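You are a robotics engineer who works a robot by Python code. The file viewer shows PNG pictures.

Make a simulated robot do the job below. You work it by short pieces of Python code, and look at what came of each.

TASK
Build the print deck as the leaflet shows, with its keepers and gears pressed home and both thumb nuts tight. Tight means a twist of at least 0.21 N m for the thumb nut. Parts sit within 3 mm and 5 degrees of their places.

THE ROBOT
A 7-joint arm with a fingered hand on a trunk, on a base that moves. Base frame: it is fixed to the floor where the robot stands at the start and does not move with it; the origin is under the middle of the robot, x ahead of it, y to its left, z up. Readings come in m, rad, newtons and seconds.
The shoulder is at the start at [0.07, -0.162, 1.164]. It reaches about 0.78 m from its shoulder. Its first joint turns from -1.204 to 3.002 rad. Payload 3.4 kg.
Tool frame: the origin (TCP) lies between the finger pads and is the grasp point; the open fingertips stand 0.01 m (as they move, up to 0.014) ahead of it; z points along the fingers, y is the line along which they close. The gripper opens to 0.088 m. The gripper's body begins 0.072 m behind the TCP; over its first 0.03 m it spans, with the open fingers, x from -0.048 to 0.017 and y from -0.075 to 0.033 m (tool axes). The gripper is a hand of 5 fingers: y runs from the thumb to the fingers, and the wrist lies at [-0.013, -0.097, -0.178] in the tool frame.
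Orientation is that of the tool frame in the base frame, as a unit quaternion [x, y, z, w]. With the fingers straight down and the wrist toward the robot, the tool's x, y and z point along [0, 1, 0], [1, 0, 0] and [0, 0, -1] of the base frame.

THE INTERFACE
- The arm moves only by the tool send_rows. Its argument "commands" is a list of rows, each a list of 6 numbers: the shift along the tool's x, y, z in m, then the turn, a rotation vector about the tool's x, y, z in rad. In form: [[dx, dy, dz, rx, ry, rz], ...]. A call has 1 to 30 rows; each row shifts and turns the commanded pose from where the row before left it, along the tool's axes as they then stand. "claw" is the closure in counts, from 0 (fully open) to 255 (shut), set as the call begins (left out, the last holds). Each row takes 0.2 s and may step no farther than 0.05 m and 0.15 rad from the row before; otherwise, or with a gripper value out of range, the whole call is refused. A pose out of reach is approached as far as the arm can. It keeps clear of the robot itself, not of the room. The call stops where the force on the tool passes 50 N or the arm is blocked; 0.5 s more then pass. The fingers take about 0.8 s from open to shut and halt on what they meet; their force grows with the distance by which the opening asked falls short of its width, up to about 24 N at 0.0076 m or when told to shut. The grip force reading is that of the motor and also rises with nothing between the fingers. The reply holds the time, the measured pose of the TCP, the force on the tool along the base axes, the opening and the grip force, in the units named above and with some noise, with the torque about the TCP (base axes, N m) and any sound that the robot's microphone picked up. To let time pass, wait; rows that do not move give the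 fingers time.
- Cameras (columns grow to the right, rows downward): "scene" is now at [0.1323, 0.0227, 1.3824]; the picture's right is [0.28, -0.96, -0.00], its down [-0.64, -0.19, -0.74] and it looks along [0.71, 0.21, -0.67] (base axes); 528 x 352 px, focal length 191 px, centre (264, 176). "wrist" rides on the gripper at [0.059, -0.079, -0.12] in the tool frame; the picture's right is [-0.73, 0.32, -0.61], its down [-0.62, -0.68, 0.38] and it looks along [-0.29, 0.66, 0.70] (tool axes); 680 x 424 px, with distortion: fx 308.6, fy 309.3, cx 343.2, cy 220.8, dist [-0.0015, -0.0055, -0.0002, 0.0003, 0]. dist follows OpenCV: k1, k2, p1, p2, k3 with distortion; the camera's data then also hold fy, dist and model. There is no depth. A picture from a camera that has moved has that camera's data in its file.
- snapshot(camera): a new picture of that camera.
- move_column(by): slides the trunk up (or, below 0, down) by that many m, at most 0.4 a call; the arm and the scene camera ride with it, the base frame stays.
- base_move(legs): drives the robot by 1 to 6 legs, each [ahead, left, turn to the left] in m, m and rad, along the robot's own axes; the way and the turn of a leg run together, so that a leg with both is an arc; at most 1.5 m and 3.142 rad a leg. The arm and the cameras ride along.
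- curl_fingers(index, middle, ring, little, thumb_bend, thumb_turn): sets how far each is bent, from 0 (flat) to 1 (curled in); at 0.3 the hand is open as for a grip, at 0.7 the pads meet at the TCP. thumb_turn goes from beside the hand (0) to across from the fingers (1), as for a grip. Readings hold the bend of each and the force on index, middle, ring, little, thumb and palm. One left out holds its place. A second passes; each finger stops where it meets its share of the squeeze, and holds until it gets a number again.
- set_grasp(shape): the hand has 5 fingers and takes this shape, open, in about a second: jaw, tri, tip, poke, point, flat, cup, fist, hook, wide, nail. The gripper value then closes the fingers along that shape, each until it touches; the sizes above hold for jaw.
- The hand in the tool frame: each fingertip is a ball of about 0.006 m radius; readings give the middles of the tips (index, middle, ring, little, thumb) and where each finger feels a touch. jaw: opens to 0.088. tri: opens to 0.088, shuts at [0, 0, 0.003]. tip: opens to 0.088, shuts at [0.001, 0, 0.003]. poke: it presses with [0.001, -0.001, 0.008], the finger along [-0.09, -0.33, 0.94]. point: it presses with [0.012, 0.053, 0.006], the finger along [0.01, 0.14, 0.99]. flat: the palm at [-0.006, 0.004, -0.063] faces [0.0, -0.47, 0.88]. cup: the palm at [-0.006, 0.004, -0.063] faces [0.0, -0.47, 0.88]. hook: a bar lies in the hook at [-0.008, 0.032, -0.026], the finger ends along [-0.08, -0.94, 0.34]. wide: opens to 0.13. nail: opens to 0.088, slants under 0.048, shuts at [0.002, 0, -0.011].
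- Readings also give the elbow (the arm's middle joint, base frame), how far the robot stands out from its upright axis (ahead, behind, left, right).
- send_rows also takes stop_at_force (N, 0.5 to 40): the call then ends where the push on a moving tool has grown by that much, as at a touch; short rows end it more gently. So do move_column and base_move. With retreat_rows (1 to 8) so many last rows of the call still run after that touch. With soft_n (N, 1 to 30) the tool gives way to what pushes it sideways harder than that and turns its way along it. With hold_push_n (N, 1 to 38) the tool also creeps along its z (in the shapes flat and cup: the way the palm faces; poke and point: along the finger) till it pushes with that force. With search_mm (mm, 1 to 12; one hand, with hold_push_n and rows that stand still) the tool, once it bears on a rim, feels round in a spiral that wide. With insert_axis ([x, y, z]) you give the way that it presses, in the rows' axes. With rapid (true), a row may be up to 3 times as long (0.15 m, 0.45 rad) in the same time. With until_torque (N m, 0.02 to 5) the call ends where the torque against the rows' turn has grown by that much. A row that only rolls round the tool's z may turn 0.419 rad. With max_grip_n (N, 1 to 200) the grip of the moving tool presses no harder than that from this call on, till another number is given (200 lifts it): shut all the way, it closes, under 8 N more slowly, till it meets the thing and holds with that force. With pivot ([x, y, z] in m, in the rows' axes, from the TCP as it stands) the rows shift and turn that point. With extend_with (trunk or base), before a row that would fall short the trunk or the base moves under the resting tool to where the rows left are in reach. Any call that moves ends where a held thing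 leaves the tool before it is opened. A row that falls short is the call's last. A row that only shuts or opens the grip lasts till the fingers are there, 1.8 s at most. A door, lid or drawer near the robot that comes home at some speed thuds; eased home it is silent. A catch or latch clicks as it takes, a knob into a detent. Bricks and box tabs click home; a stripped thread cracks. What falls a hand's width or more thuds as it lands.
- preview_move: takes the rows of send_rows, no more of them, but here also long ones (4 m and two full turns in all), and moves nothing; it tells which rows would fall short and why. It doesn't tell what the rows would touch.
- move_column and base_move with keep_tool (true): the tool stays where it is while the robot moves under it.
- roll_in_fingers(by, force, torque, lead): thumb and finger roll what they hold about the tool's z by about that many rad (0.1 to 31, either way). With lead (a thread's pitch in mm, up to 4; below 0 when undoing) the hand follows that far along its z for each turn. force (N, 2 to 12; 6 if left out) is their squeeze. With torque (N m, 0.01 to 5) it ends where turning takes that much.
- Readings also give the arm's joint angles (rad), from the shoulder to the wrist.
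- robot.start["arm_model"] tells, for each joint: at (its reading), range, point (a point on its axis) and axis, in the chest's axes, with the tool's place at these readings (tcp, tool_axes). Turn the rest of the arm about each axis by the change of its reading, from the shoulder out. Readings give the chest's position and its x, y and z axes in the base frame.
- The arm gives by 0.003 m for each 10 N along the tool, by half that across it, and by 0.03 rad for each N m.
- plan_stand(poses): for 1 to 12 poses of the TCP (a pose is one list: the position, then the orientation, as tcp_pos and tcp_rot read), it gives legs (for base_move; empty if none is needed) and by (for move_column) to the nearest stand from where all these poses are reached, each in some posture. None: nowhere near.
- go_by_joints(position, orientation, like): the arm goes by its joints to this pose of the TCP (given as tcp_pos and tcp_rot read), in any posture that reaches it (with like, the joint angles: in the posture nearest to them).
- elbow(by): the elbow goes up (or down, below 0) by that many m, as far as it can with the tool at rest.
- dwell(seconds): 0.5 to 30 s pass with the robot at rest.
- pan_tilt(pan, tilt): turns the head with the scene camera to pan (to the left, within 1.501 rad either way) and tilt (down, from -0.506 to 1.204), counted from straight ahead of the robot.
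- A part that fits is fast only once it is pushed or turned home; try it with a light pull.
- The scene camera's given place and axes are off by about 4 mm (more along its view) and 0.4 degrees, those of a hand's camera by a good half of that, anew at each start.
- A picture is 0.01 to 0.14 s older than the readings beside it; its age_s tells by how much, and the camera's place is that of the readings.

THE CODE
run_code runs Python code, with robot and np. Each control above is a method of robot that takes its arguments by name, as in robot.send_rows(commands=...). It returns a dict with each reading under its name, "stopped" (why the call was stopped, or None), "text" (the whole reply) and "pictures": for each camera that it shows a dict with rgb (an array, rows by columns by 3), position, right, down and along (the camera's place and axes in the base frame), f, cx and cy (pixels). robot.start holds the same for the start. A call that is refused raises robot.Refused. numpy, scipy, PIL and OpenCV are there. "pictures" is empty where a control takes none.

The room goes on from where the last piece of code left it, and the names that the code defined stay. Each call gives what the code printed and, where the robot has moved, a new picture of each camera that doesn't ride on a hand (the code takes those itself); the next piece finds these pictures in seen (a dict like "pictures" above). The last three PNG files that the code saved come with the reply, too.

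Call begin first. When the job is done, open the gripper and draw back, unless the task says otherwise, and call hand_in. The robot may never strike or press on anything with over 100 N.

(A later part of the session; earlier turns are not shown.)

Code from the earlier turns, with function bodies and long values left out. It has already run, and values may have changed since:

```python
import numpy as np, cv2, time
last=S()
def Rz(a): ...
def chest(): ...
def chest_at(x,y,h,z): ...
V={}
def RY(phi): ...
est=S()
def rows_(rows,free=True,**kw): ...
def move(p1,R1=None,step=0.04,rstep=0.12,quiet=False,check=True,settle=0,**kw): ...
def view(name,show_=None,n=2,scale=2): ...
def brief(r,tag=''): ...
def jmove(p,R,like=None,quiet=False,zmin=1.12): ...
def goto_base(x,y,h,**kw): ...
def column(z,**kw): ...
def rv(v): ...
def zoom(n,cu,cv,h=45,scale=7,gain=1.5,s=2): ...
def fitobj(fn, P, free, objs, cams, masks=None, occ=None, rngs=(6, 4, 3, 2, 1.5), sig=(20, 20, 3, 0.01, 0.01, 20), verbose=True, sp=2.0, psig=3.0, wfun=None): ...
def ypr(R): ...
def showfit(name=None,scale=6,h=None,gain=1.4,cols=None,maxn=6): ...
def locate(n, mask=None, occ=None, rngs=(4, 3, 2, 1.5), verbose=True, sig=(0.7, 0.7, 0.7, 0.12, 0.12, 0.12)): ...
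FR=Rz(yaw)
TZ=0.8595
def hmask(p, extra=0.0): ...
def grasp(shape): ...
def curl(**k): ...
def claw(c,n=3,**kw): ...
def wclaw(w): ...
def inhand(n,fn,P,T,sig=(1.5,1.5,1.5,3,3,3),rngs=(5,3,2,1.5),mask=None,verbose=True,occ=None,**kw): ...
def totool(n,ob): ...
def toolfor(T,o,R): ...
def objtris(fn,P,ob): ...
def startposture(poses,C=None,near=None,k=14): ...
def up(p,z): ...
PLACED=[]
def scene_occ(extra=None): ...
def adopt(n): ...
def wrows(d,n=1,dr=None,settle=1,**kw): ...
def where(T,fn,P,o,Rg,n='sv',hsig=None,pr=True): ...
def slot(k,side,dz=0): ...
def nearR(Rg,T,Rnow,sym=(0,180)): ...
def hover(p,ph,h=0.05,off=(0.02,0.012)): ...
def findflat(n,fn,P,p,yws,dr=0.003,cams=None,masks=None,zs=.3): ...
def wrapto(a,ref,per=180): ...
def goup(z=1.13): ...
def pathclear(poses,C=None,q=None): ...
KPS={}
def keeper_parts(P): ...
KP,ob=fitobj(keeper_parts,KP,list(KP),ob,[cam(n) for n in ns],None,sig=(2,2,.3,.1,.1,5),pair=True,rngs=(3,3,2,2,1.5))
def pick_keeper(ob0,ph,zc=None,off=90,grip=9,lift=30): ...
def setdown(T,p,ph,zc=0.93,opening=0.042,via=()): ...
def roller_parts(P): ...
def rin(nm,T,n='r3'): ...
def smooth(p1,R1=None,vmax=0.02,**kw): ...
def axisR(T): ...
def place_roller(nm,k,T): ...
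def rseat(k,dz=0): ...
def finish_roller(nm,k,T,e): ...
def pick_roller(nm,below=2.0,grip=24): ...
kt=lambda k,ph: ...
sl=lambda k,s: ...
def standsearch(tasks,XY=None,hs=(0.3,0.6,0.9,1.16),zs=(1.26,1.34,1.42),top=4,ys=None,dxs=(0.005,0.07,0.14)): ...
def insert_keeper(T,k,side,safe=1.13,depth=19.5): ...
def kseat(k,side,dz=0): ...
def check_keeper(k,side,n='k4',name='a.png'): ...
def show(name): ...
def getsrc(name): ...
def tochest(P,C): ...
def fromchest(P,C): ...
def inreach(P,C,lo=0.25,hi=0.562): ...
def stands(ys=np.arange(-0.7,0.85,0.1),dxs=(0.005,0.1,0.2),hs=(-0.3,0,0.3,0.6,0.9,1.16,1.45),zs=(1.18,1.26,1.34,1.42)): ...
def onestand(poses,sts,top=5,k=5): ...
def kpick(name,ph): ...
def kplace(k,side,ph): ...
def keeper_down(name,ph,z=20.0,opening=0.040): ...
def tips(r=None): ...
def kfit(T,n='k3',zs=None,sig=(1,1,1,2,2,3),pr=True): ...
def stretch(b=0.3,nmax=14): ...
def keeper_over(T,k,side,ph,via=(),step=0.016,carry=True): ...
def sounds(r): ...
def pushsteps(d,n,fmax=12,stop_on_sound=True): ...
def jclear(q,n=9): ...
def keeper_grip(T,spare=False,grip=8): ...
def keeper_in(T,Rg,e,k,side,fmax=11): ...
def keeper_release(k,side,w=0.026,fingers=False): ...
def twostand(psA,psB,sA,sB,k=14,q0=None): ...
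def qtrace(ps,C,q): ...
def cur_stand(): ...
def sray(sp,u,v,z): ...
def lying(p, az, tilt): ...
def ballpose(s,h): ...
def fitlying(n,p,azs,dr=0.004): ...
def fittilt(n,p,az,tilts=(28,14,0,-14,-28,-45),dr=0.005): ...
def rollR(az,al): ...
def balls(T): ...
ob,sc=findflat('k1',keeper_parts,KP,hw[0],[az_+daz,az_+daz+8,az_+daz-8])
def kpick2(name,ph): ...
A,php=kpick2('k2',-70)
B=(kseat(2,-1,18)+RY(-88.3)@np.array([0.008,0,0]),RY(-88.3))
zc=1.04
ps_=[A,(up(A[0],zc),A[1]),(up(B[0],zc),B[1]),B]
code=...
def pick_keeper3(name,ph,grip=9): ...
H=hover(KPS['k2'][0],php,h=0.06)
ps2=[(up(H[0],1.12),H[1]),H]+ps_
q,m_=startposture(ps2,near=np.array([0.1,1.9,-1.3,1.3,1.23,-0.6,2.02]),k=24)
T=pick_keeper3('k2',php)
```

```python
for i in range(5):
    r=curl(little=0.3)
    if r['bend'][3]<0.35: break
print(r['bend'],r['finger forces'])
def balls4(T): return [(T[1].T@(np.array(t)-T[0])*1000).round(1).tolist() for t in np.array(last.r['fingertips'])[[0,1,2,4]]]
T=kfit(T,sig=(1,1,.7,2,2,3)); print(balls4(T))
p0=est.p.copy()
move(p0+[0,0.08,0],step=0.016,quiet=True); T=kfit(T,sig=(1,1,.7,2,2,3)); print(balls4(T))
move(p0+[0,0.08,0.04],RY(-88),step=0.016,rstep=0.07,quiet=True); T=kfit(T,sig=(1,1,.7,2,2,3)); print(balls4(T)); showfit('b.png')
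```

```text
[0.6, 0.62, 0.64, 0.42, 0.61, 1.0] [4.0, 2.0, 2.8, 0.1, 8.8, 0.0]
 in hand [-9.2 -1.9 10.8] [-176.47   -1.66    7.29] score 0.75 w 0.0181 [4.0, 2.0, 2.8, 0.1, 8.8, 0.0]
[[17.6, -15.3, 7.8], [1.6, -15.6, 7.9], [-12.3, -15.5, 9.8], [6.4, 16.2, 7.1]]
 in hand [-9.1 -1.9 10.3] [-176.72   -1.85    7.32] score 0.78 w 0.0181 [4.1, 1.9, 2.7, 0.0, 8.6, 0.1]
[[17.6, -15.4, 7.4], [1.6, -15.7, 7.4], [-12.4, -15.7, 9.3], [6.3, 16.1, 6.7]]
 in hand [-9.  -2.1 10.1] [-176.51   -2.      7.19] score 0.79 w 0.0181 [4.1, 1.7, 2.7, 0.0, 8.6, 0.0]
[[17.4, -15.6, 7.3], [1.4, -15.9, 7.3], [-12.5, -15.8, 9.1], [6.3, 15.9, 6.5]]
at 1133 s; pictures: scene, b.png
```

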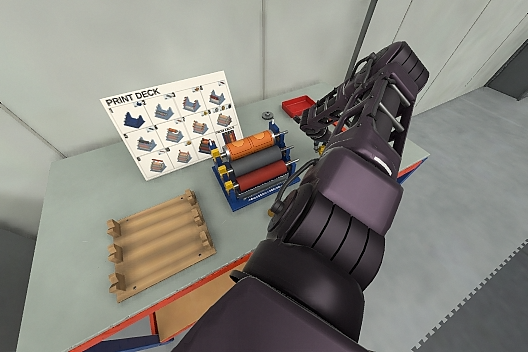

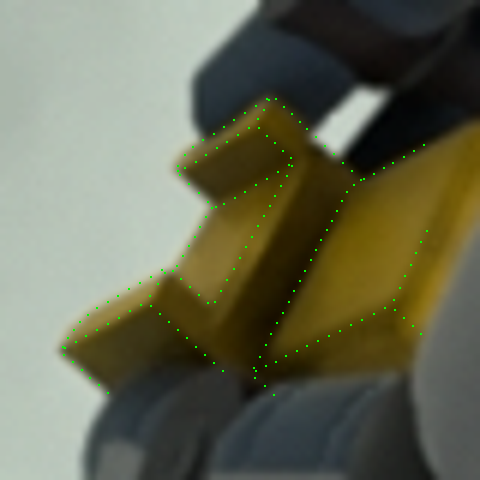

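```python
print([l for l in last.r['text'].split('\n') if l.startswith('touch')])
def setdown2(T,p,R=None,opening=0.044):
    Ro=(est.R if R is None else R)@T[1]; Ro=Rz(np.degrees(np.arctan2(Ro[1,0],Ro[0,0]))); Pt,Rt=toolfor(T,up(p,TZ),Ro)
    move(up(Pt,est.p[2]),Rt,step=0.016,rstep=0.07,quiet=True); move(Pt+[0,0,0.006],Rt,step=0.012,quiet=True)
    r=wrows([0,0,-9],n=6,settle=0,stop_at_force=2); print(' down at',round(r['tcp_pos'][2]-Pt[2],4),bool(r['stopped']),r['gripper_width'])
    wrows([0,0,0.5]); claw(wclaw(opening),3); wrows([0,0,45],n=3)
    return up(p,TZ),Ro
KPS['k2']=setdown2(T,np.array([0.72,-0.10,TZ]))
code=open('h34.py').read().replace('[-8.2,-1.0,0]','[-6.3,-1.0,0]').replace('[0.008,0.001,0]','[0.0063,0.001,0]').replace('-0.0085,-0.002,0.0114','-0.007,-0.002,0.0108').replace('ph)+3)','ph)+5)').replace('np.radians(3)','np.radians(2)')
open('h34.py','w').write(code); exec(code,globals())
T=pick_keeper3('k2',-88); print(balls4(T)); showfit('b.png')
```

```text
['touch: [[0.006, 0.012, 0.0048], [-0.0086, 0.0098, 0.003], [-0.0227, 0.0093, 0.0011], -, [-0.0005, -0.0132, 0.0033]]']
 down at 0.0011 True 0.0181
 found [ 0.721  -0.1003  0.8596] yaw -4.43 score 0.88
 touch z 0.8711 True
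 pre [-0.44 -0.32 10.93] 0.75
 grip 0.0173 [5.9, 1.8, 2.2, 0.0, 9.5, 0.0]
 held 0.0183 [4.1, 1.9, 2.4, 0.0, 8.6, 0.0] [0.62, 0.64, 0.66, 0.53, 0.59, 1.0] [[4.8, 14.8, 3.7], [-10.0, 13.3, 3.2], [-23.7, 11.0, 0.7], [-35.2, 25.7, -8.6], [-0.1, -18.8, 3.2]]
 in hand [-6.7 -2.9 10.7] [-178.79   -0.03    7.66] score 0.77 w 0.0183 [4.1, 1.9, 2.4, 0.0, 8.6, 0.0]
[[13.8, -15.9, 7.3], [-1.1, -16.4, 7.8], [-15.0, -15.8, 10.3], [4.5, 16.8, 7.1]]
at 1149 s; pictures: scene, a.png, b.png
```

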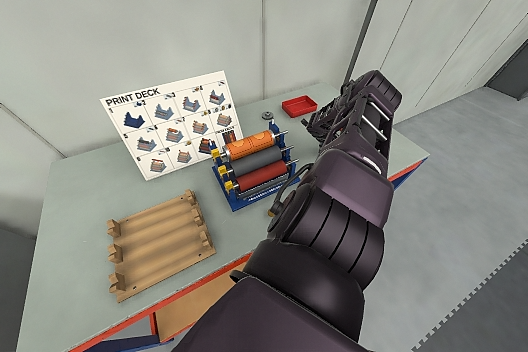

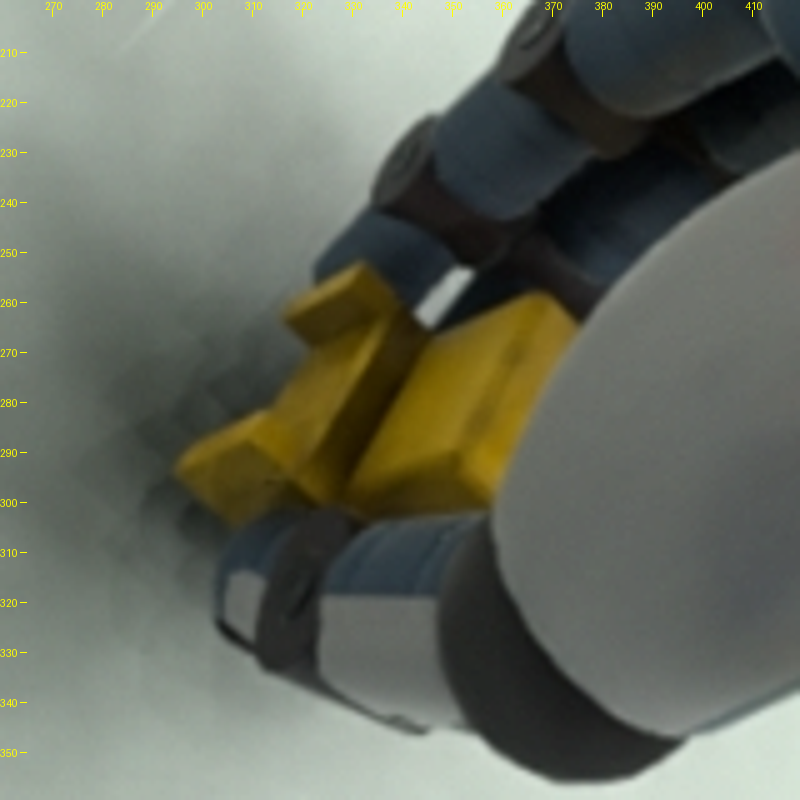

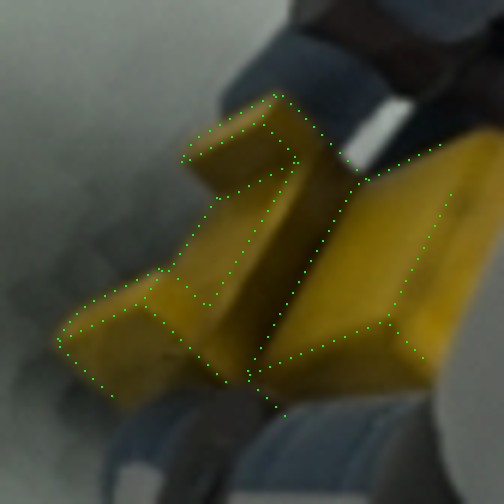

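```python
T,Rg,e=keeper_over(T,2,-1,-88.3); print(balls4(T),last.r['joint angles'])
show(V['sv'],'b.png',2)
```

```text
carry margin 0.03
 in hand [-6.3 -3.  10.2] [-179.67   -0.04    8.35] score 0.77 w 0.0183 [4.2, 2.1, 2.1, 0.0, 8.7, 0.0]
  off mm [ 2.52  1.21 -1.03] deg [-0.75  0.01 -0.99] | loc d [ 0.58 -0.38 -0.49  0.03  0.06 -0.01] F [0.2, 0.1, 0.3]
  off mm [-0.06  0.07  0.15] deg [-0.21 -0.18  0.03] | loc d [ 0.35 -0.39 -0.26  0.01  0.09 -0.03] F [-0.2, 0.0, 0.8]
   inhand score 0.7 d [ 0.1   0.02 -0.01  0.03  0.52  0.14]
  off mm [-0.01  0.97  2.09] deg [-0.09 -0.67 -0.16] | loc d [-0.11  0.24 -0.64  0.08  0.03  0.01] F [-0.7, -0.6, -0.1]
  off mm [-0.85 -0.74  0.15] deg [-0.19  0.09 -0.12] | loc d [-0.27 -0.37 -0.75  0.01  0.1   0.01] F [-0.4, 0.4, -0.5]
  off mm [ 0.72  0.22 -0.33] deg [-0.21  0.03 -0.12] | loc d [ 0.47 -0.68 -0.55 -0.    0.1   0.01] F [0.5, -0.2, -0.4]
  off mm [ 0.29 -0.23  0.01] deg [-0.21  0.03 -0.11] | loc d [ 0.62 -0.84 -0.55 -0.01  0.11  0.  ] F [-0.3, 0.1, -0.3]
[[13.5, -15.9, 6.5], [-1.3, -16.6, 7.2], [-15.2, -16.3, 9.8], [4.9, 16.0, 7.5]] [-0.26, 1.965, -0.517, 1.862, 1.222, -1.19, 2.468]
at 1160 s; pictures: scene, a.png, b.png
```

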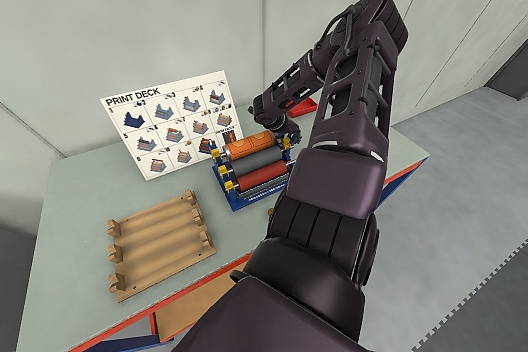

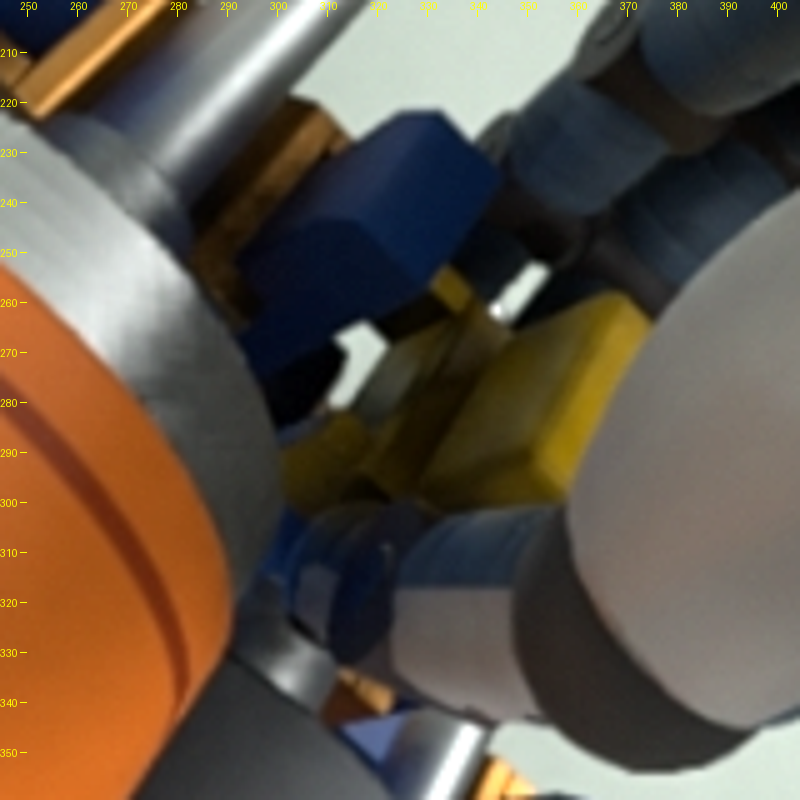

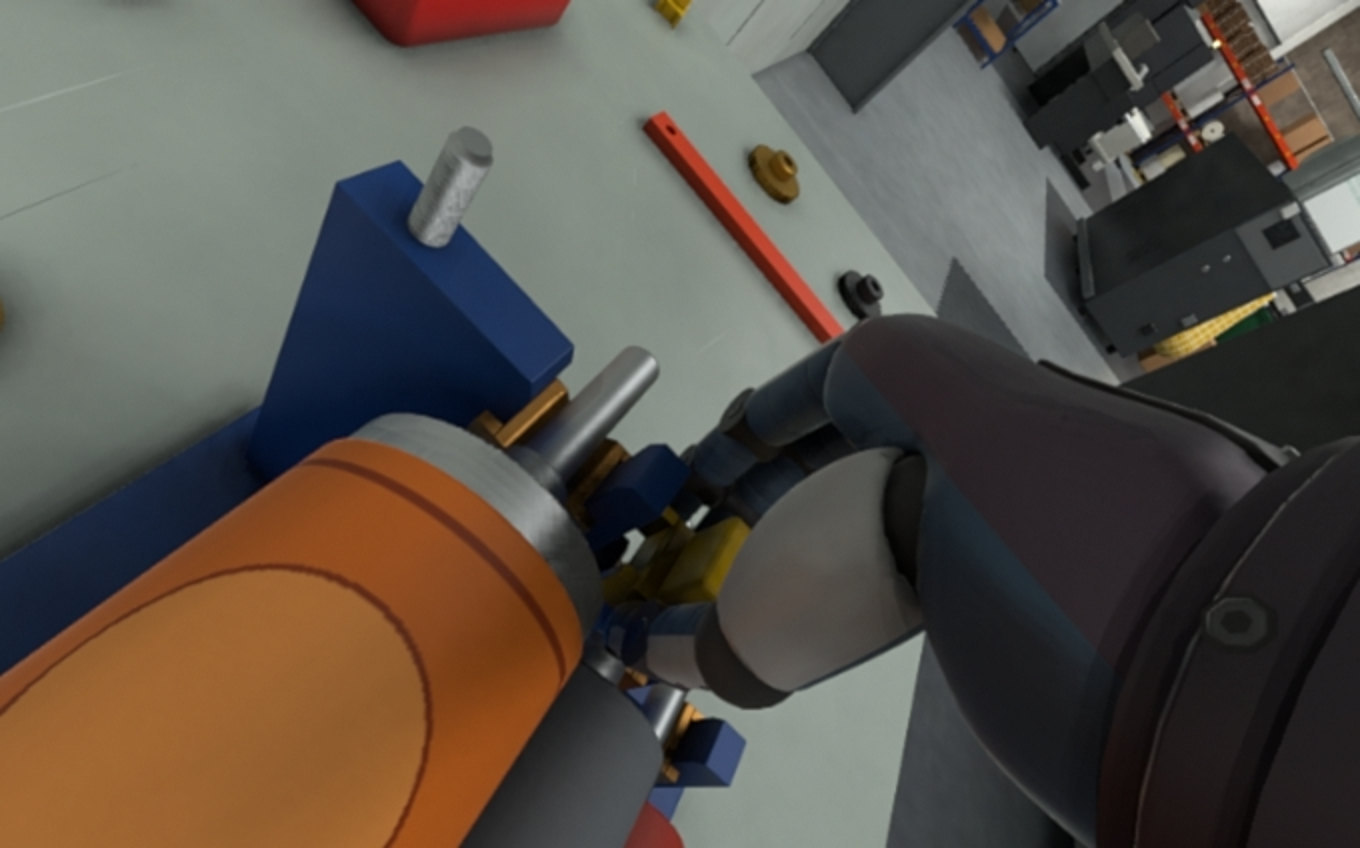

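```python
r=wrows([0,0,-12],n=8,settle=0,stop_at_force=2.5); brief(r)
e,er,_=where(T,keeper_parts,KP,slot(2,-1),Rg); zoom('sv',660,560,80,5).save('a.png')
```

```text
t=1162.0 p=[0.749, 0.0945, 0.979] F=[-0.5, 0.5, 0.3] T=[0.0, -0.03, 0.05] w=0.0183 ff=[4.1, 1.9, 2.1, 0.0, 8.7, 0.0] stop=stopped in row 8: the force on the tool changed by as much as was asked; the commanded pose now lies on the row's line, as far along as the tool got
   > touch: [[0.0071, 0.0109, 0.0038], [-0.0091, 0.0088, 0.0028], [-0.023, 0.0059, 0.0013], -, [-0.0002, -0.0137, 0.0031]]
   > stopped in row 8: the force on the tool changed by as much as was asked; the commanded pose now lies on the row's line, as far along as the tool got
  off mm [-0.75 -0.24 22.7 ] deg [-0.19  0.02 -0.15] | loc d [ 0.43 -0.75 -0.79  0.03  0.04 -0.01] F [-0.5, 0.5, 0.3]
at 1162 s; pictures: scene, a.png
```

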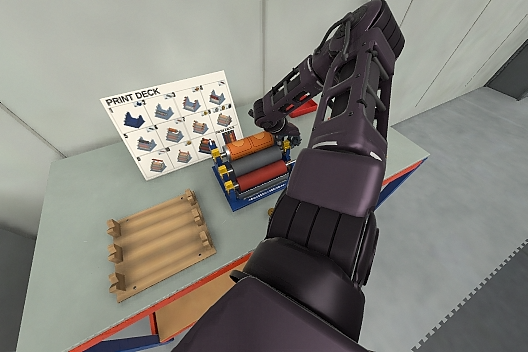

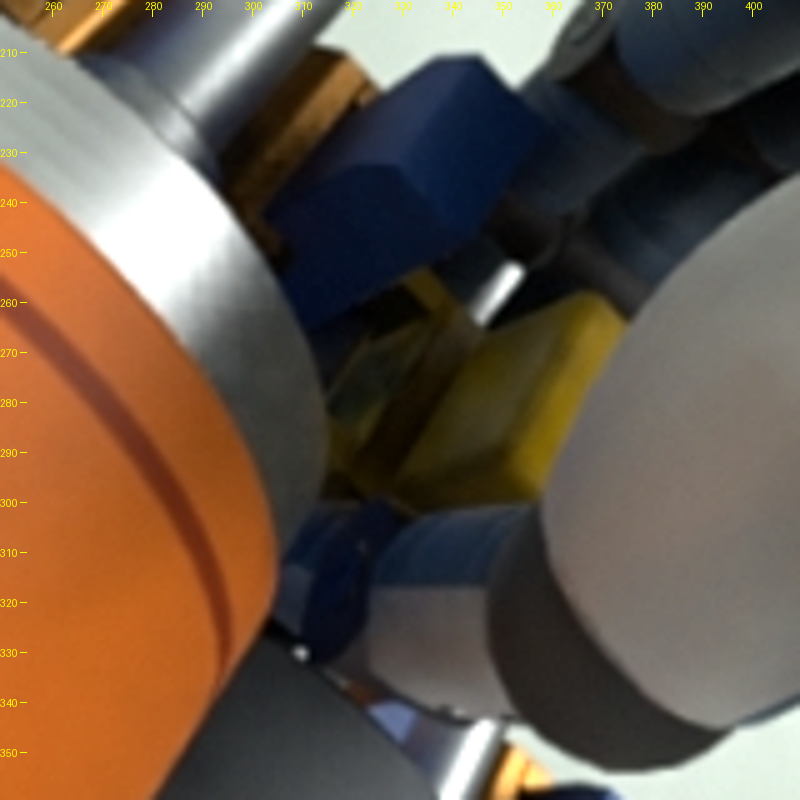

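```python
r=claw(wclaw(0.028),4); print(r['gripper_width'],r['finger forces'],r['contact_force'],sounds(r))
r=wrows([0,0,12],n=4,stop_at_force=3); print(r['stopped'],r['finger forces'])
r=claw(wclaw(0.034),2)
r=wrows([0,0,40],n=6,stop_at_force=3); print(r['stopped'],r['finger forces'])
check_keeper(2,-1); show(V['k4'],'b.png',2)
```

```text
0.028 [0.0, 0.0, 0.0, 0.0, 6.1, 0.1] [0.4, -5.6, 2.1] []
None [0.1, 0.0, 0.1, 0.0, 2.7, 0.0]
None [0.0, 0.0, 0.0, 0.0, 0.0, 0.1]
 keeper 2 -1 [-0.39 -0.18  0.37] [ 0.37 -1.41  0.51] score 0.79
at 1169 s; pictures: scene, a.png, b.png
```

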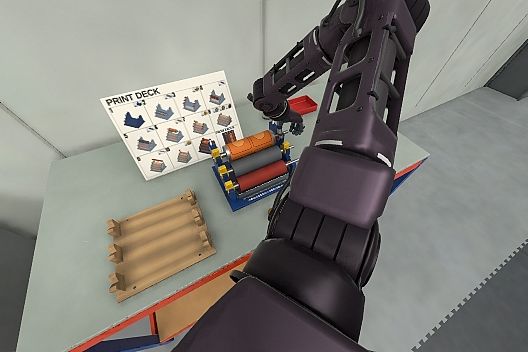

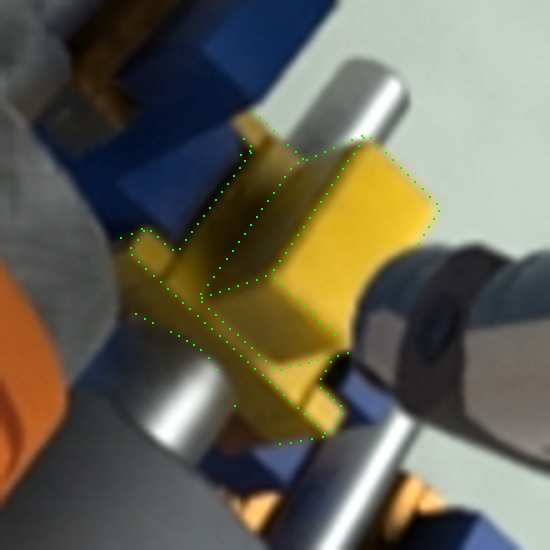

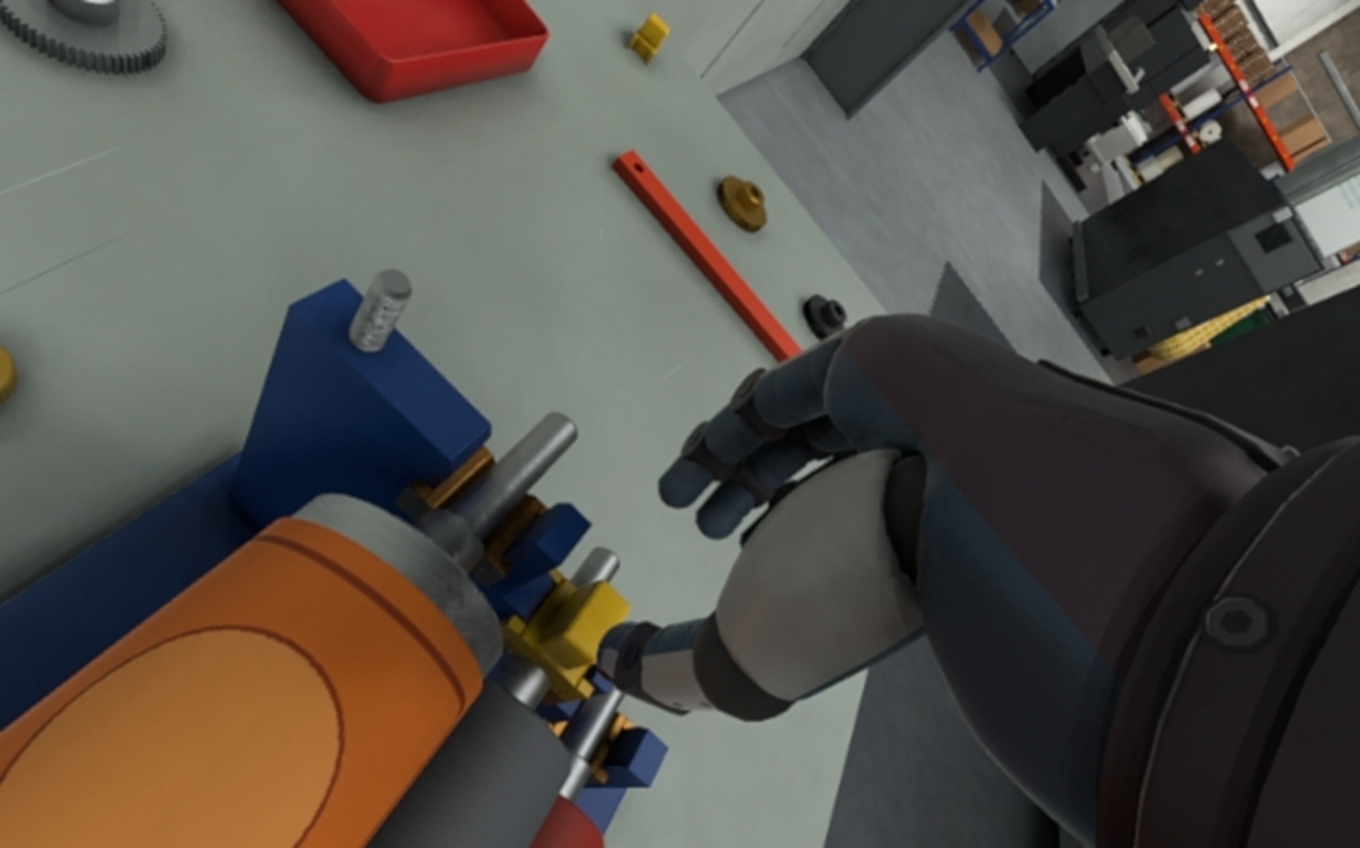

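```python
code='''
def press_keeper(k,side,ph,fmax=12):
    top=kseat(k,side,30.8); R=RY(ph)
    if est.p[2]<top[2]+0.05: move(up(est.p,top[2]+0.05),quiet=True)
    if last.r['shape']!='tip': grasp('tip')
    claw(248,4,max_grip_n=12); tp=np.array(last.r['fingertips'])[[0,4]]; mid=tp.mean(0); print(' tips',(tp*1000).round(1).tolist())
    P=top+[0,0,0.006]-R@mid
    move(P+[0,0,0.035],R,step=0.02,quiet=True); move(P+[0,0,0.007],R,step=0.01,settle=1,quiet=True,stop_at_force=3)
    for i in range(3):
        view('sv'); locate('sv',hmask('sv',0.001),occ=scene_occ(objtris(keeper_parts,KP,(kseat(k,side),FR))),verbose=False,sig=(1,1,1,.15,.15,.15))
        Pt,Rt=V['sv']['tp']; d=(P+[0,0,0.007]-Pt)*1000; print(' off',d.round(1))
        if np.abs(d[:2]).max()<0.9: break
        wrows(d*[0.8,0.8,0],settle=2)
    r=wrows([0,0,-5+d[2]],n=3,settle=0,stop_at_force=2.5); print(r['stopped'],sounds(r)); snap=bool(sounds(r))
    if not snap: r=pushsteps([0,0,-1],9,fmax=fmax); snap=bool(sounds(r))
    if snap: pushsteps([0,0,-0.7],1)
    wrows([0,0,10],n=2); wrows([0,0,35],n=2); return snap
'''
open('h35.py','w').write(code); exec(code,globals())
print(press_keeper(2,-1,-88.3)); check_keeper(2,-1)
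```

```text
tips [[1.4, 6.3, 3.2], [0.2, -7.8, 2.2]]
 off [-0.4  0.4  0.8]
stopped in row 3: the force on the tool changed by as much as was asked; the commanded pose now lies on the row's line, as far along as the tool got ['heard: snap']
   1 [0.743  0.0953 1.0013] [-0.2 -0.6  3.6] [3.5, 0.0, 0.1, 0.0, 0.4, 0.0] [] 
True
 keeper 2 -1 [-0.11 -0.21  1.04] [ 0.02 -1.21  0.01] score 0.84
at 1181 s; pictures: scene, a.png
```

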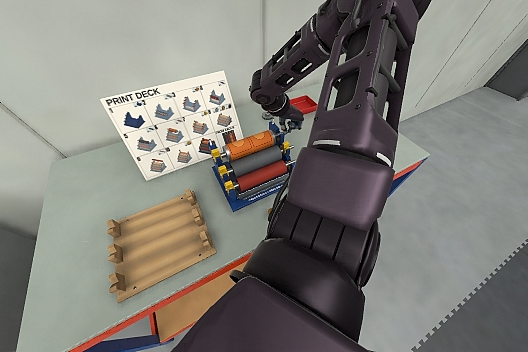

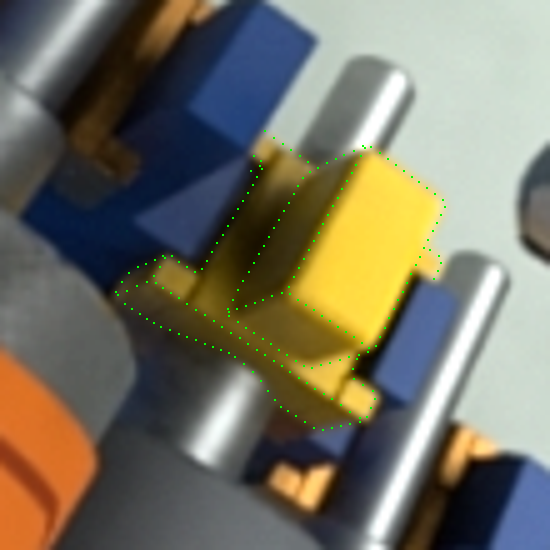

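```python
PLACED.append((keeper_parts,KP,(kseat(2,-1,0.7),FR)))
goup(1.07); move(np.array([0.70,-0.12,1.03]),RY(-68),quiet=True); grasp('jaw')
goto_base(0.11,0.235,0.6)
A,php=kpick2('k3',-68); H=hover(KPS['k3'][0],php,h=0.06)
print(pathclear([(est.p,est.R),H,A]))
T=pick_keeper3('k3',php); print(balls4(T)); showfit('b.png')
```

```text
base [0.1067, 0.232, 0.594] [0.5908, -0.2902, 1.0312] None
(0.48, {'frame': (0.271, 'cam'), 'leaf': (0.48, 'cam'), 'rollers': (0.253, 'cam'), 'table': (0.051, 'hand'), 'wall': (0.613, 'cam')}, array([ 0.24,  1.65, -1.54,  1.16,  1.1 , -0.4 ,  2.08]))
 found [ 0.599  -0.3013  0.8595] yaw 21.62 score 0.79
 touch z 0.8697 True
 pre [ 0.22 -0.47 10.12] 0.78
 grip 0.0174 [7.6, 2.1, 1.9, 0.0, 9.2, 0.1]
 held 0.0185 [3.4, 2.8, 2.3, 0.0, 8.7, 0.0] [0.61, 0.63, 0.65, 0.52, 0.6, 1.0] [[4.6, 16.4, 4.2], [-9.3, 14.1, 4.0], [-23.1, 11.5, 0.9], [-35.0, 27.0, -9.0], [1.4, -17.4, 2.4]]
 in hand [-6.1 -1.7 10.5] [-177.98   -0.5     9.31] score 0.75 w 0.0185 [3.4, 2.8, 2.3, 0.0, 8.7, 0.0]
[[13.4, -15.9, 7.0], [-0.7, -15.8, 7.1], [-14.7, -15.4, 10.0], [4.8, 17.0, 7.6]]
at 1197 s; pictures: scene, a.png, b.png
```

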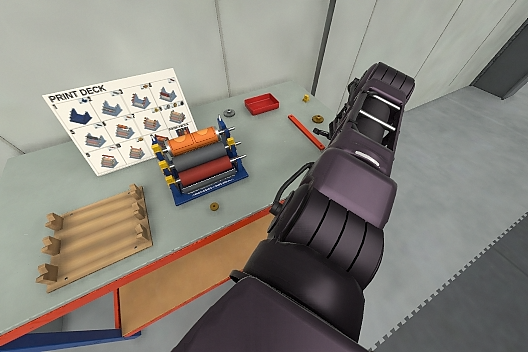

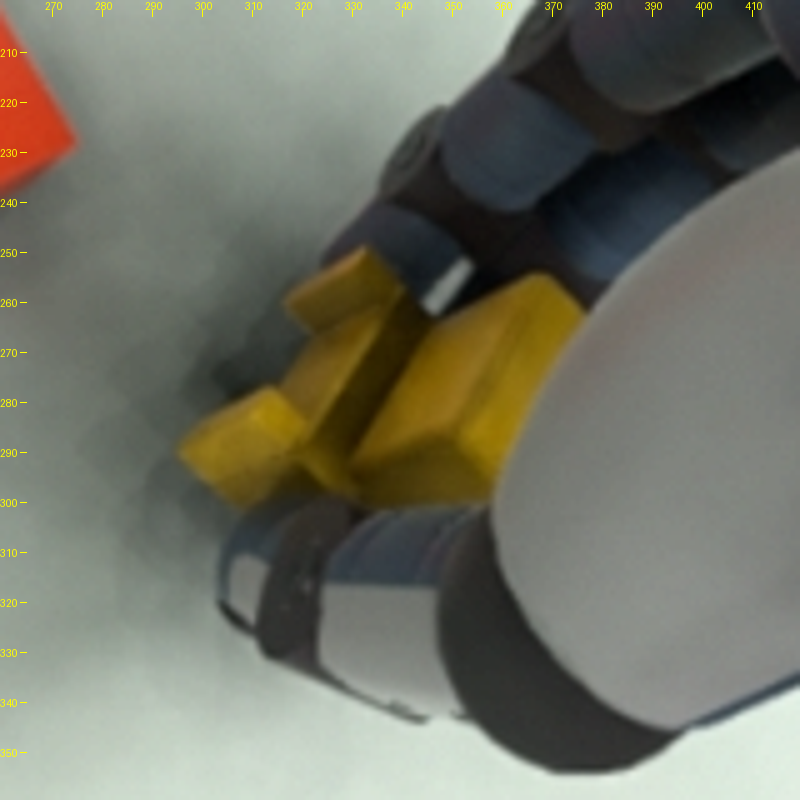

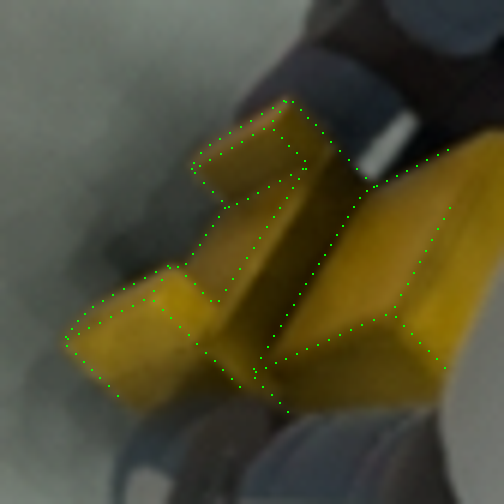

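```python
move(up(est.p,TZ+0.045),step=0.012,quiet=True)
goto_base(0.19,0.44,0.6); T=kfit(T,sig=(1,1,.7,2,2,3)); print(balls4(T)); assert fitobj.score>0.6
Rg=nearR(FR,T,RY(-88)); Pt,Rt=toolfor(T,slot(1,-1,72),Rg)
print(pathclear([(est.p,est.R),(up(est.p,Pt[2]),est.R),(Pt,Rt),(Pt-[0,0,0.05],Rt)]))
T,Rg,e=keeper_over(T,1,-1,-88.3); print(balls4(T),last.r['joint angles'])
show(V['sv'],'b.png',2)
```

```text
base [0.1932, 0.4418, 0.594] [0.6893, -0.092, 0.9051] None
 in hand [-6.  -2.   9.8] [-177.75   -1.02    9.59] score 0.75 w 0.0184 [3.6, 2.7, 2.2, 0.0, 9.1, 0.0]
[[13.4, -16.1, 6.5], [-0.7, -16.2, 6.5], [-14.8, -15.8, 9.3], [4.6, 16.7, 6.9]]
(0.2, {'frame': (0.025, 'hand'), 'leaf': (0.23, 'cam'), 'rollers': (0.013, 'hand'), 'table': (0.1, 'hand'), 'wall': (0.499, 'cam')}, array([ 0.11,  1.79, -0.91,  1.84,  0.97, -1.21,  2.48]))
 carry margin 0.2
 in hand [-5.7 -2.4  9. ] [-177.63   -1.17   10.27] score 0.83 w 0.0185 [3.8, 2.2, 2.3, 0.1, 8.7, 0.0]
  off mm [ 0.45  0.77 -0.67] deg [ 0.23  0.34 -0.46] | loc d [-0.04 -0.65 -0.21 -0.03  0.1  -0.02] F [0.0, 0.6, 0.3]
   inhand score 0.6 d [-0.01  0.03  0.01  0.11  0.09 -0.08]
  off mm [0.96 1.93 4.23] deg [ 0.25  0.35 -0.51] | loc d [ 0.99  0.4   0.44 -0.03  0.08  0.03] F [-0.1, 0.2, 0.3]
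  off mm [-0.07  0.39  0.  ] deg [ 0.09 -0.07  0.07] | loc d [ 0.37  0.13 -0.15 -0.05  0.09  0.06] F [-0.7, 0.5, 0.1]
[[13.3, -16.5, 5.8], [-0.7, -16.7, 5.7], [-14.8, -16.5, 8.5], [4.1, 16.2, 6.1]] [0.166, 1.822, -0.956, 1.874, 0.972, -1.213, 2.47]
at 1207 s; pictures: scene, a.png, b.png
```

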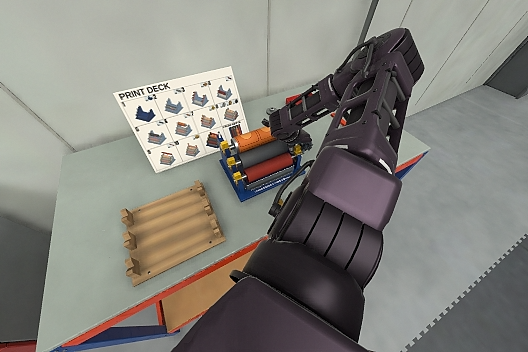

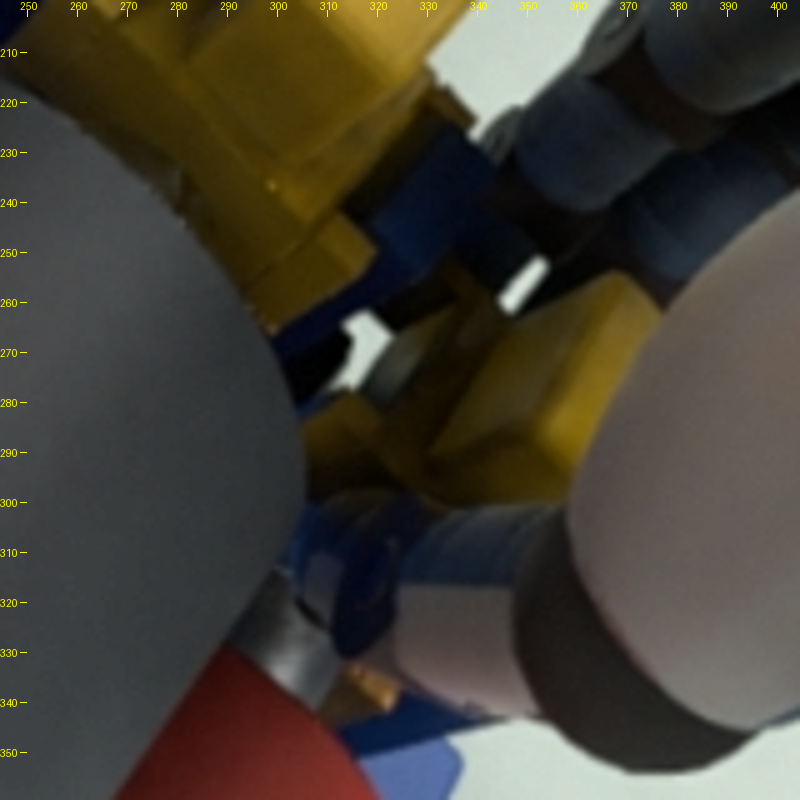

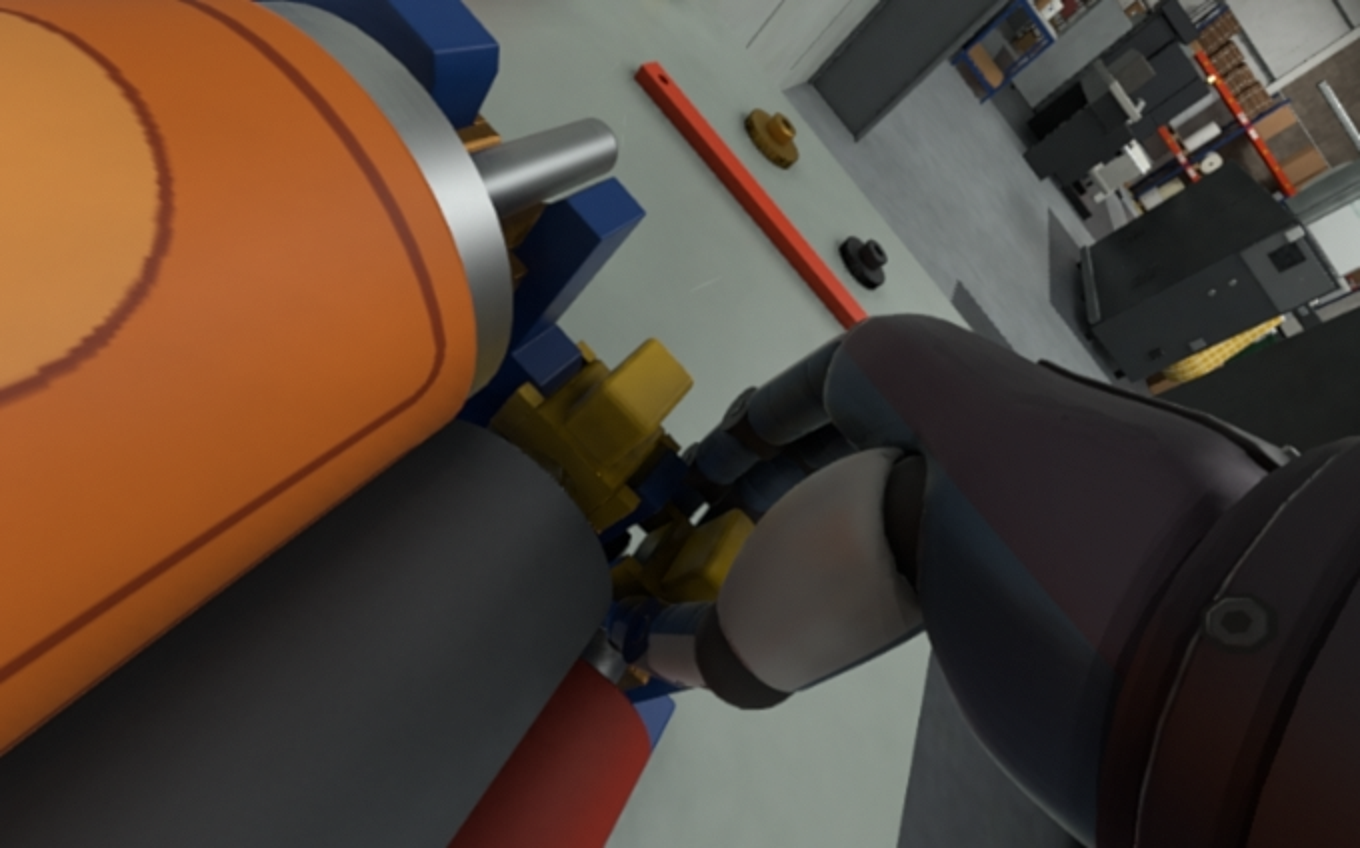

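```python
r=wrows([0,0,-10],n=7,settle=0,stop_at_force=2.5); brief(r)
e,er,_=where(T,keeper_parts,KP,slot(1,-1),Rg); zoom('sv',660,560,80,5).save('b.png')
if e[2]<25.5:
    r=claw(wclaw(0.026),4); print(r['gripper_width'],r['finger forces'],r['contact_force'],sounds(r))
    r=wrows([0,0,12],n=4,stop_at_force=3); print(r['stopped'],r['finger forces'])
    r=claw(wclaw(0.032),2)
    r=wrows([0,0,40],n=6,stop_at_force=3); print(r['stopped'],r['finger forces'])
    check_keeper(1,-1)
```

```text
t=1209.4 p=[0.7075, 0.0941, 0.9457] F=[-0.1, 0.3, 0.4] T=[-0.01, -0.01, 0.02] w=0.0185 ff=[3.9, 2.5, 2.3, 0.0, 8.5, 0.0] stop=stopped in row 7: the force on the tool changed by as much as was asked; the commanded pose now lies on the row's line, as far along as the tool got
   > touch: [[0.0052, 0.0123, 0.004], [-0.0092, 0.0102, 0.0027], [-0.0227, 0.0072, 0.0007], -, [-0.0001, -0.0128, 0.0021]]
   > stopped in row 7: the force on the tool changed by as much as was asked; the commanded pose now lies on the row's line, as far along as the tool got
  off mm [ 0.21  0.42 24.12] deg [ 0.18 -0.07 -0.  ] | loc d [-0.   -0.64 -0.23 -0.01  0.02  0.  ] F [-0.1, 0.3, 0.4]
0.0249 [0.0, 0.0, 0.0, 0.0, 0.8, 0.0] [0.1, -1.1, 0.9] []
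None [0.0, 0.0, 0.0, 0.0, 0.1, 0.0]
None [0.0, 0.1, 0.0, 0.0, 0.0, 0.0]
 keeper 1 -1 [-0.05 -0.11  0.18] [ 0.76 -1.16  0.38] score 0.76
at 1215 s; pictures: scene, b.png, a.png
```

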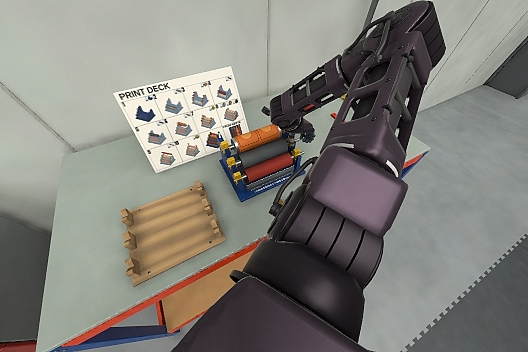

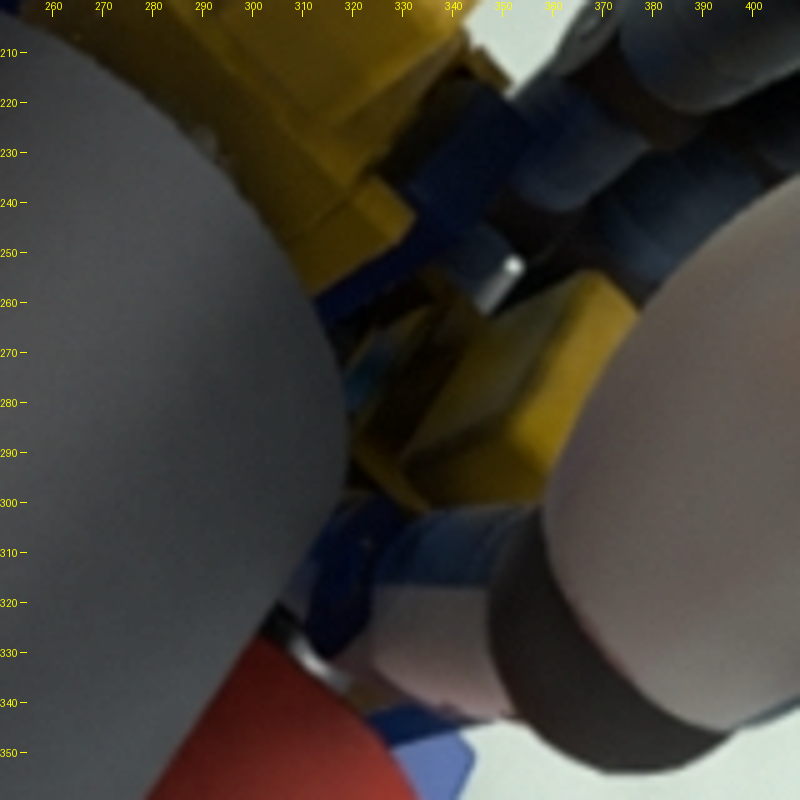

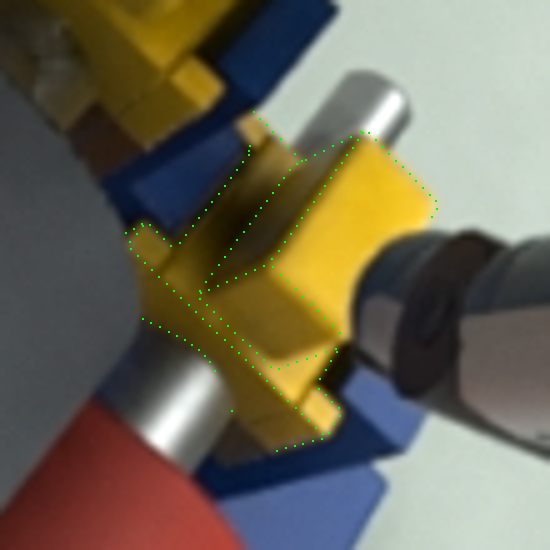

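```python
print(press_keeper(1,-1,-88.3)); check_keeper(1,-1); PLACED.append((keeper_parts,KP,(kseat(1,-1,0.7),FR)))
goup(1.1)
A,php=kpick2('k1',19); B=(kseat(3,-1,20)+RY(100)@np.array([0.0063,0,0]),RY(100)); zc=1.07; A=(A[0],RY(php+5)); H=hover(KPS['k1'][0],php,h=0.06)
ps_=[H,A,(up(A[0],0.92),A[1]),(np.array([0.82,-0.05,0.95]),RY(80)),(np.array([0.82,-0.02,zc]),RY(100)),(up(B[0],zc),B[1]),B]
for r_ in onestand(ps_,stands(ys=np.arange(-0.6,0.0,0.05),dxs=(0.002,),hs=(0.6,0.9,1.16,1.45),zs=(1.1,1.18,1.26,1.34)),top=5,k=8): print('   ',r_); print(qtrace(ps_,chest_at(*r_[1]),r_[2])[[1,3,-1]])
```

```text
tips [[0.7, 6.2, 3.3], [-0.4, -7.5, 3.0]]
 off [-0.8  1.   0.3]
 off [ 0.2 -0.  -0.7]
stopped in row 3: the force on the tool changed by as much as was asked; the commanded pose now lies on the row's line, as far along as the tool got ['heard: snap']
   1 [0.7001 0.094  0.9694] [-0.8  0.4  3.6] [1.5, 0.1, 0.1, 0.0, 2.6, 0.1] [] 
True
 keeper 1 -1 [-0.2  -0.13  0.77] [ 0.39 -1.34  0.11] score 0.76
    (0.27, (0.233, -0.35, 1.45, 1.1), [1.0, 2.14, -1.94, 0.85, -0.33, 0.64, 2.49])
[[ 1.15  2.06 -2.04  0.84 -0.34  0.59  2.41]
 [ 0.25  2.06 -0.8   1.58 -0.65  0.53  2.54]
 [-0.6   2.1   0.19  1.07 -0.49  0.92  2.31]]
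    (0.23, (0.23, -0.25, 1.16, 1.1), [0.87, 1.89, -1.68, 0.63, -0.36, 0.8, 2.38])
[[ 1.01  1.81 -1.84  0.65 -0.3   0.73  2.27]
 [ 0.14  1.95 -0.47  1.68 -0.91  0.64  2.65]
 [-0.68  2.18  0.4   1.3  -0.56  0.87  2.34]]
    (0.22, (0.231, -0.3, 1.16, 1.18), [2.06, 1.96, -1.99, 0.83, 1.61, -0.86, -0.33])
[[ 2.32  1.92 -2.34  0.73  1.73 -0.77 -0.48]
 [ 1.96  1.5  -2.17  1.59  1.73 -0.72 -0.23]
 [ 1.86  1.02 -2.03  1.17  2.16 -0.89 -0.64]]
    (0.2, (0.234, -0.4, 1.45, 1.18), [1.97, 2.21, -1.76, 0.95, 1.38, -0.9, -0.13])
[[ 2.16  2.16 -1.95  0.85  1.42 -0.82 -0.27]
 [ 2.08  1.67 -2.21  1.46  1.65 -0.8  -0.19]
 [ 1.85  1.1  -2.08  0.86  2.26 -0.95 -0.74]]
    (0.19, (0.233, -0.35, 1.16, 1.18), [1.52, 1.87, -1.91, 1.01, 1.88, -0.61, -0.12])
[[ 1.71  1.75 -2.29  0.91  2.16 -0.48 -0.35]
 [ 1.5   1.37 -1.67  1.49  1.67 -0.76 -0.16]
 [ 1.58  0.86 -1.54  0.91  1.91 -1.06 -0.62]]
at 1229 s; pictures: scene, a.png
```

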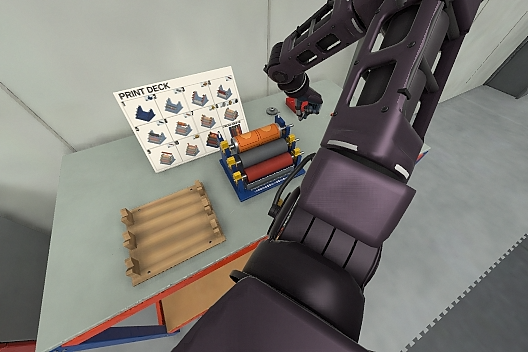

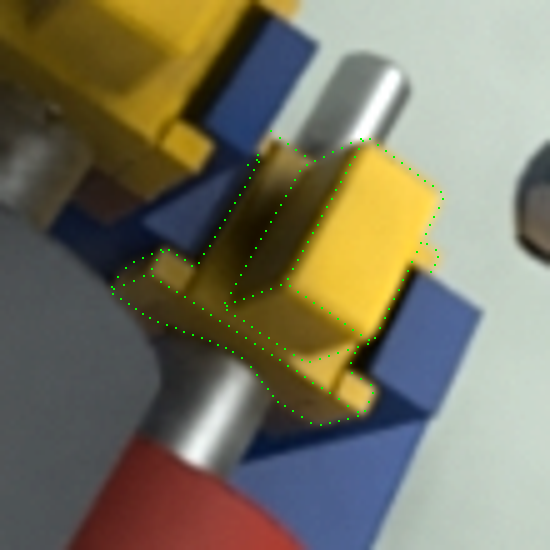

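```python
goup(1.16); grasp('jaw')
move(np.array([0.68,-0.02,1.16]),RY(-30),quiet=True)
goto_base(0.20,-0.32,0.6); goto_base(0.20,-0.32,1.16); goto_base(0.232,-0.32,1.16); column(1.18,keep_tool=True)
ps2=[(np.array([0.93,-0.43,1.08]),H[1])]+ps_
q,m_=startposture(ps2,near=np.array([2.06,1.96,-1.99,0.83,1.61,-0.86,-0.33]),k=30); print(q,m_,last.r['joint angles'],est.p,jclear(q)); print(pathclear(ps2,chest(),q)[:2]); print(qtrace(ps2,chest(),q))
```

```text
base [0.189, -0.327, 0.591] [0.6788, -0.789, 1.1577] None
base [0.1996, -0.3213, 1.169] [0.8621, -0.4392, 1.1575] None
base [0.2291, -0.322, 1.164] [0.8958, -0.4382, 1.1569] None
column [0.2349, -0.32, 1.1828] [0.8945, -0.4387, 1.1574] None
[ 1.5512  2.1531 -1.297   1.4523  1.4598 -1.1878  0.1435] 0.22 [0.799, 2.459, -1.115, 1.606, 1.854, -0.88, 0.487] [ 0.8945 -0.4387  1.1574] {'frame': (0.476, 'upper'), 'leaf': (0.614, 'hand'), 'rollers': (0.474, 'upper'), 'table': (0.26, 'upper'), 'wall': (0.303, 'hand')}
(0.22, {'frame': (0.038, 'hand'), 'leaf': (0.205, 'hand'), 'rollers': (0.047, 'hand'), 'table': (0.051, 'hand'), 'wall': (0.232, 'hand')})
[[ 1.55  2.15 -1.3   1.45  1.46 -1.19  0.14]
 [ 1.89  1.95 -1.99  0.93  1.68 -0.77 -0.22]
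 [ 2.13  1.89 -2.35  0.84  1.84 -0.66 -0.38]
 [ 1.91  1.91 -2.03  0.94  1.73 -0.76 -0.28]
 [ 1.79  1.46 -2.    1.57  1.71 -0.72 -0.18]
 [ 1.95  1.3  -1.85  1.3   2.02 -1.16 -0.65]
 [ 1.86  0.96 -1.85  1.07  2.07 -1.05 -0.58]
 [ 1.75  0.98 -1.86  1.1   2.07 -0.93 -0.61]]
at 1243 s; pictures: scene
```

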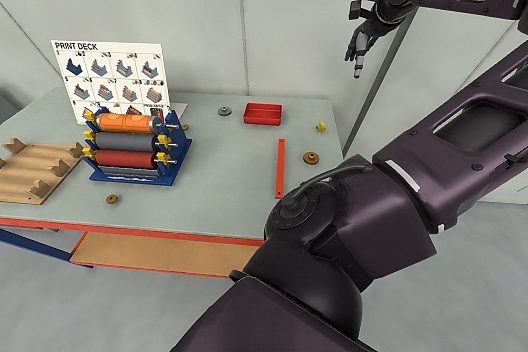

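```python
jmove(*ps2[0],like=q,quiet=True)
T=pick_keeper3('k1',php); print(balls4(T),last.r['joint angles']); showfit('b.png')
```

```text
found [ 1.0018 -0.4297  0.8594] yaw 108.77 score 0.83
 touch z 0.87 True
 pre [-1.43 -1.76 10.11] 0.76
 pre [-0.84  0.83  9.72] 0.72
 grip 0.0178 [6.3, 2.2, 1.6, 0.1, 9.2, 0.1]
 held 0.0184 [4.6, 2.9, 1.7, 0.0, 9.2, 0.1] [0.61, 0.63, 0.65, 0.53, 0.6, 1.0] [[5.5, 16.2, 4.9], [-9.7, 13.6, 3.0], [-22.5, 11.2, -0.9], [-36.3, 25.8, -9.4], [1.4, -17.9, 2.7]]
 in hand [-6.9 -1.8 10.4] [179.7    0.69   9.09] score 0.89 w 0.0184 [4.6, 2.9, 1.7, 0.0, 9.2, 0.1]
[[15.2, -15.8, 5.2], [-0.2, -15.6, 7.3], [-13.2, -15.3, 11.4], [5.8, 17.2, 7.7]] [2.047, 1.897, -2.272, 0.864, 1.84, -0.667, -0.367]
at 1256 s; pictures: scene, a.png, b.png
```

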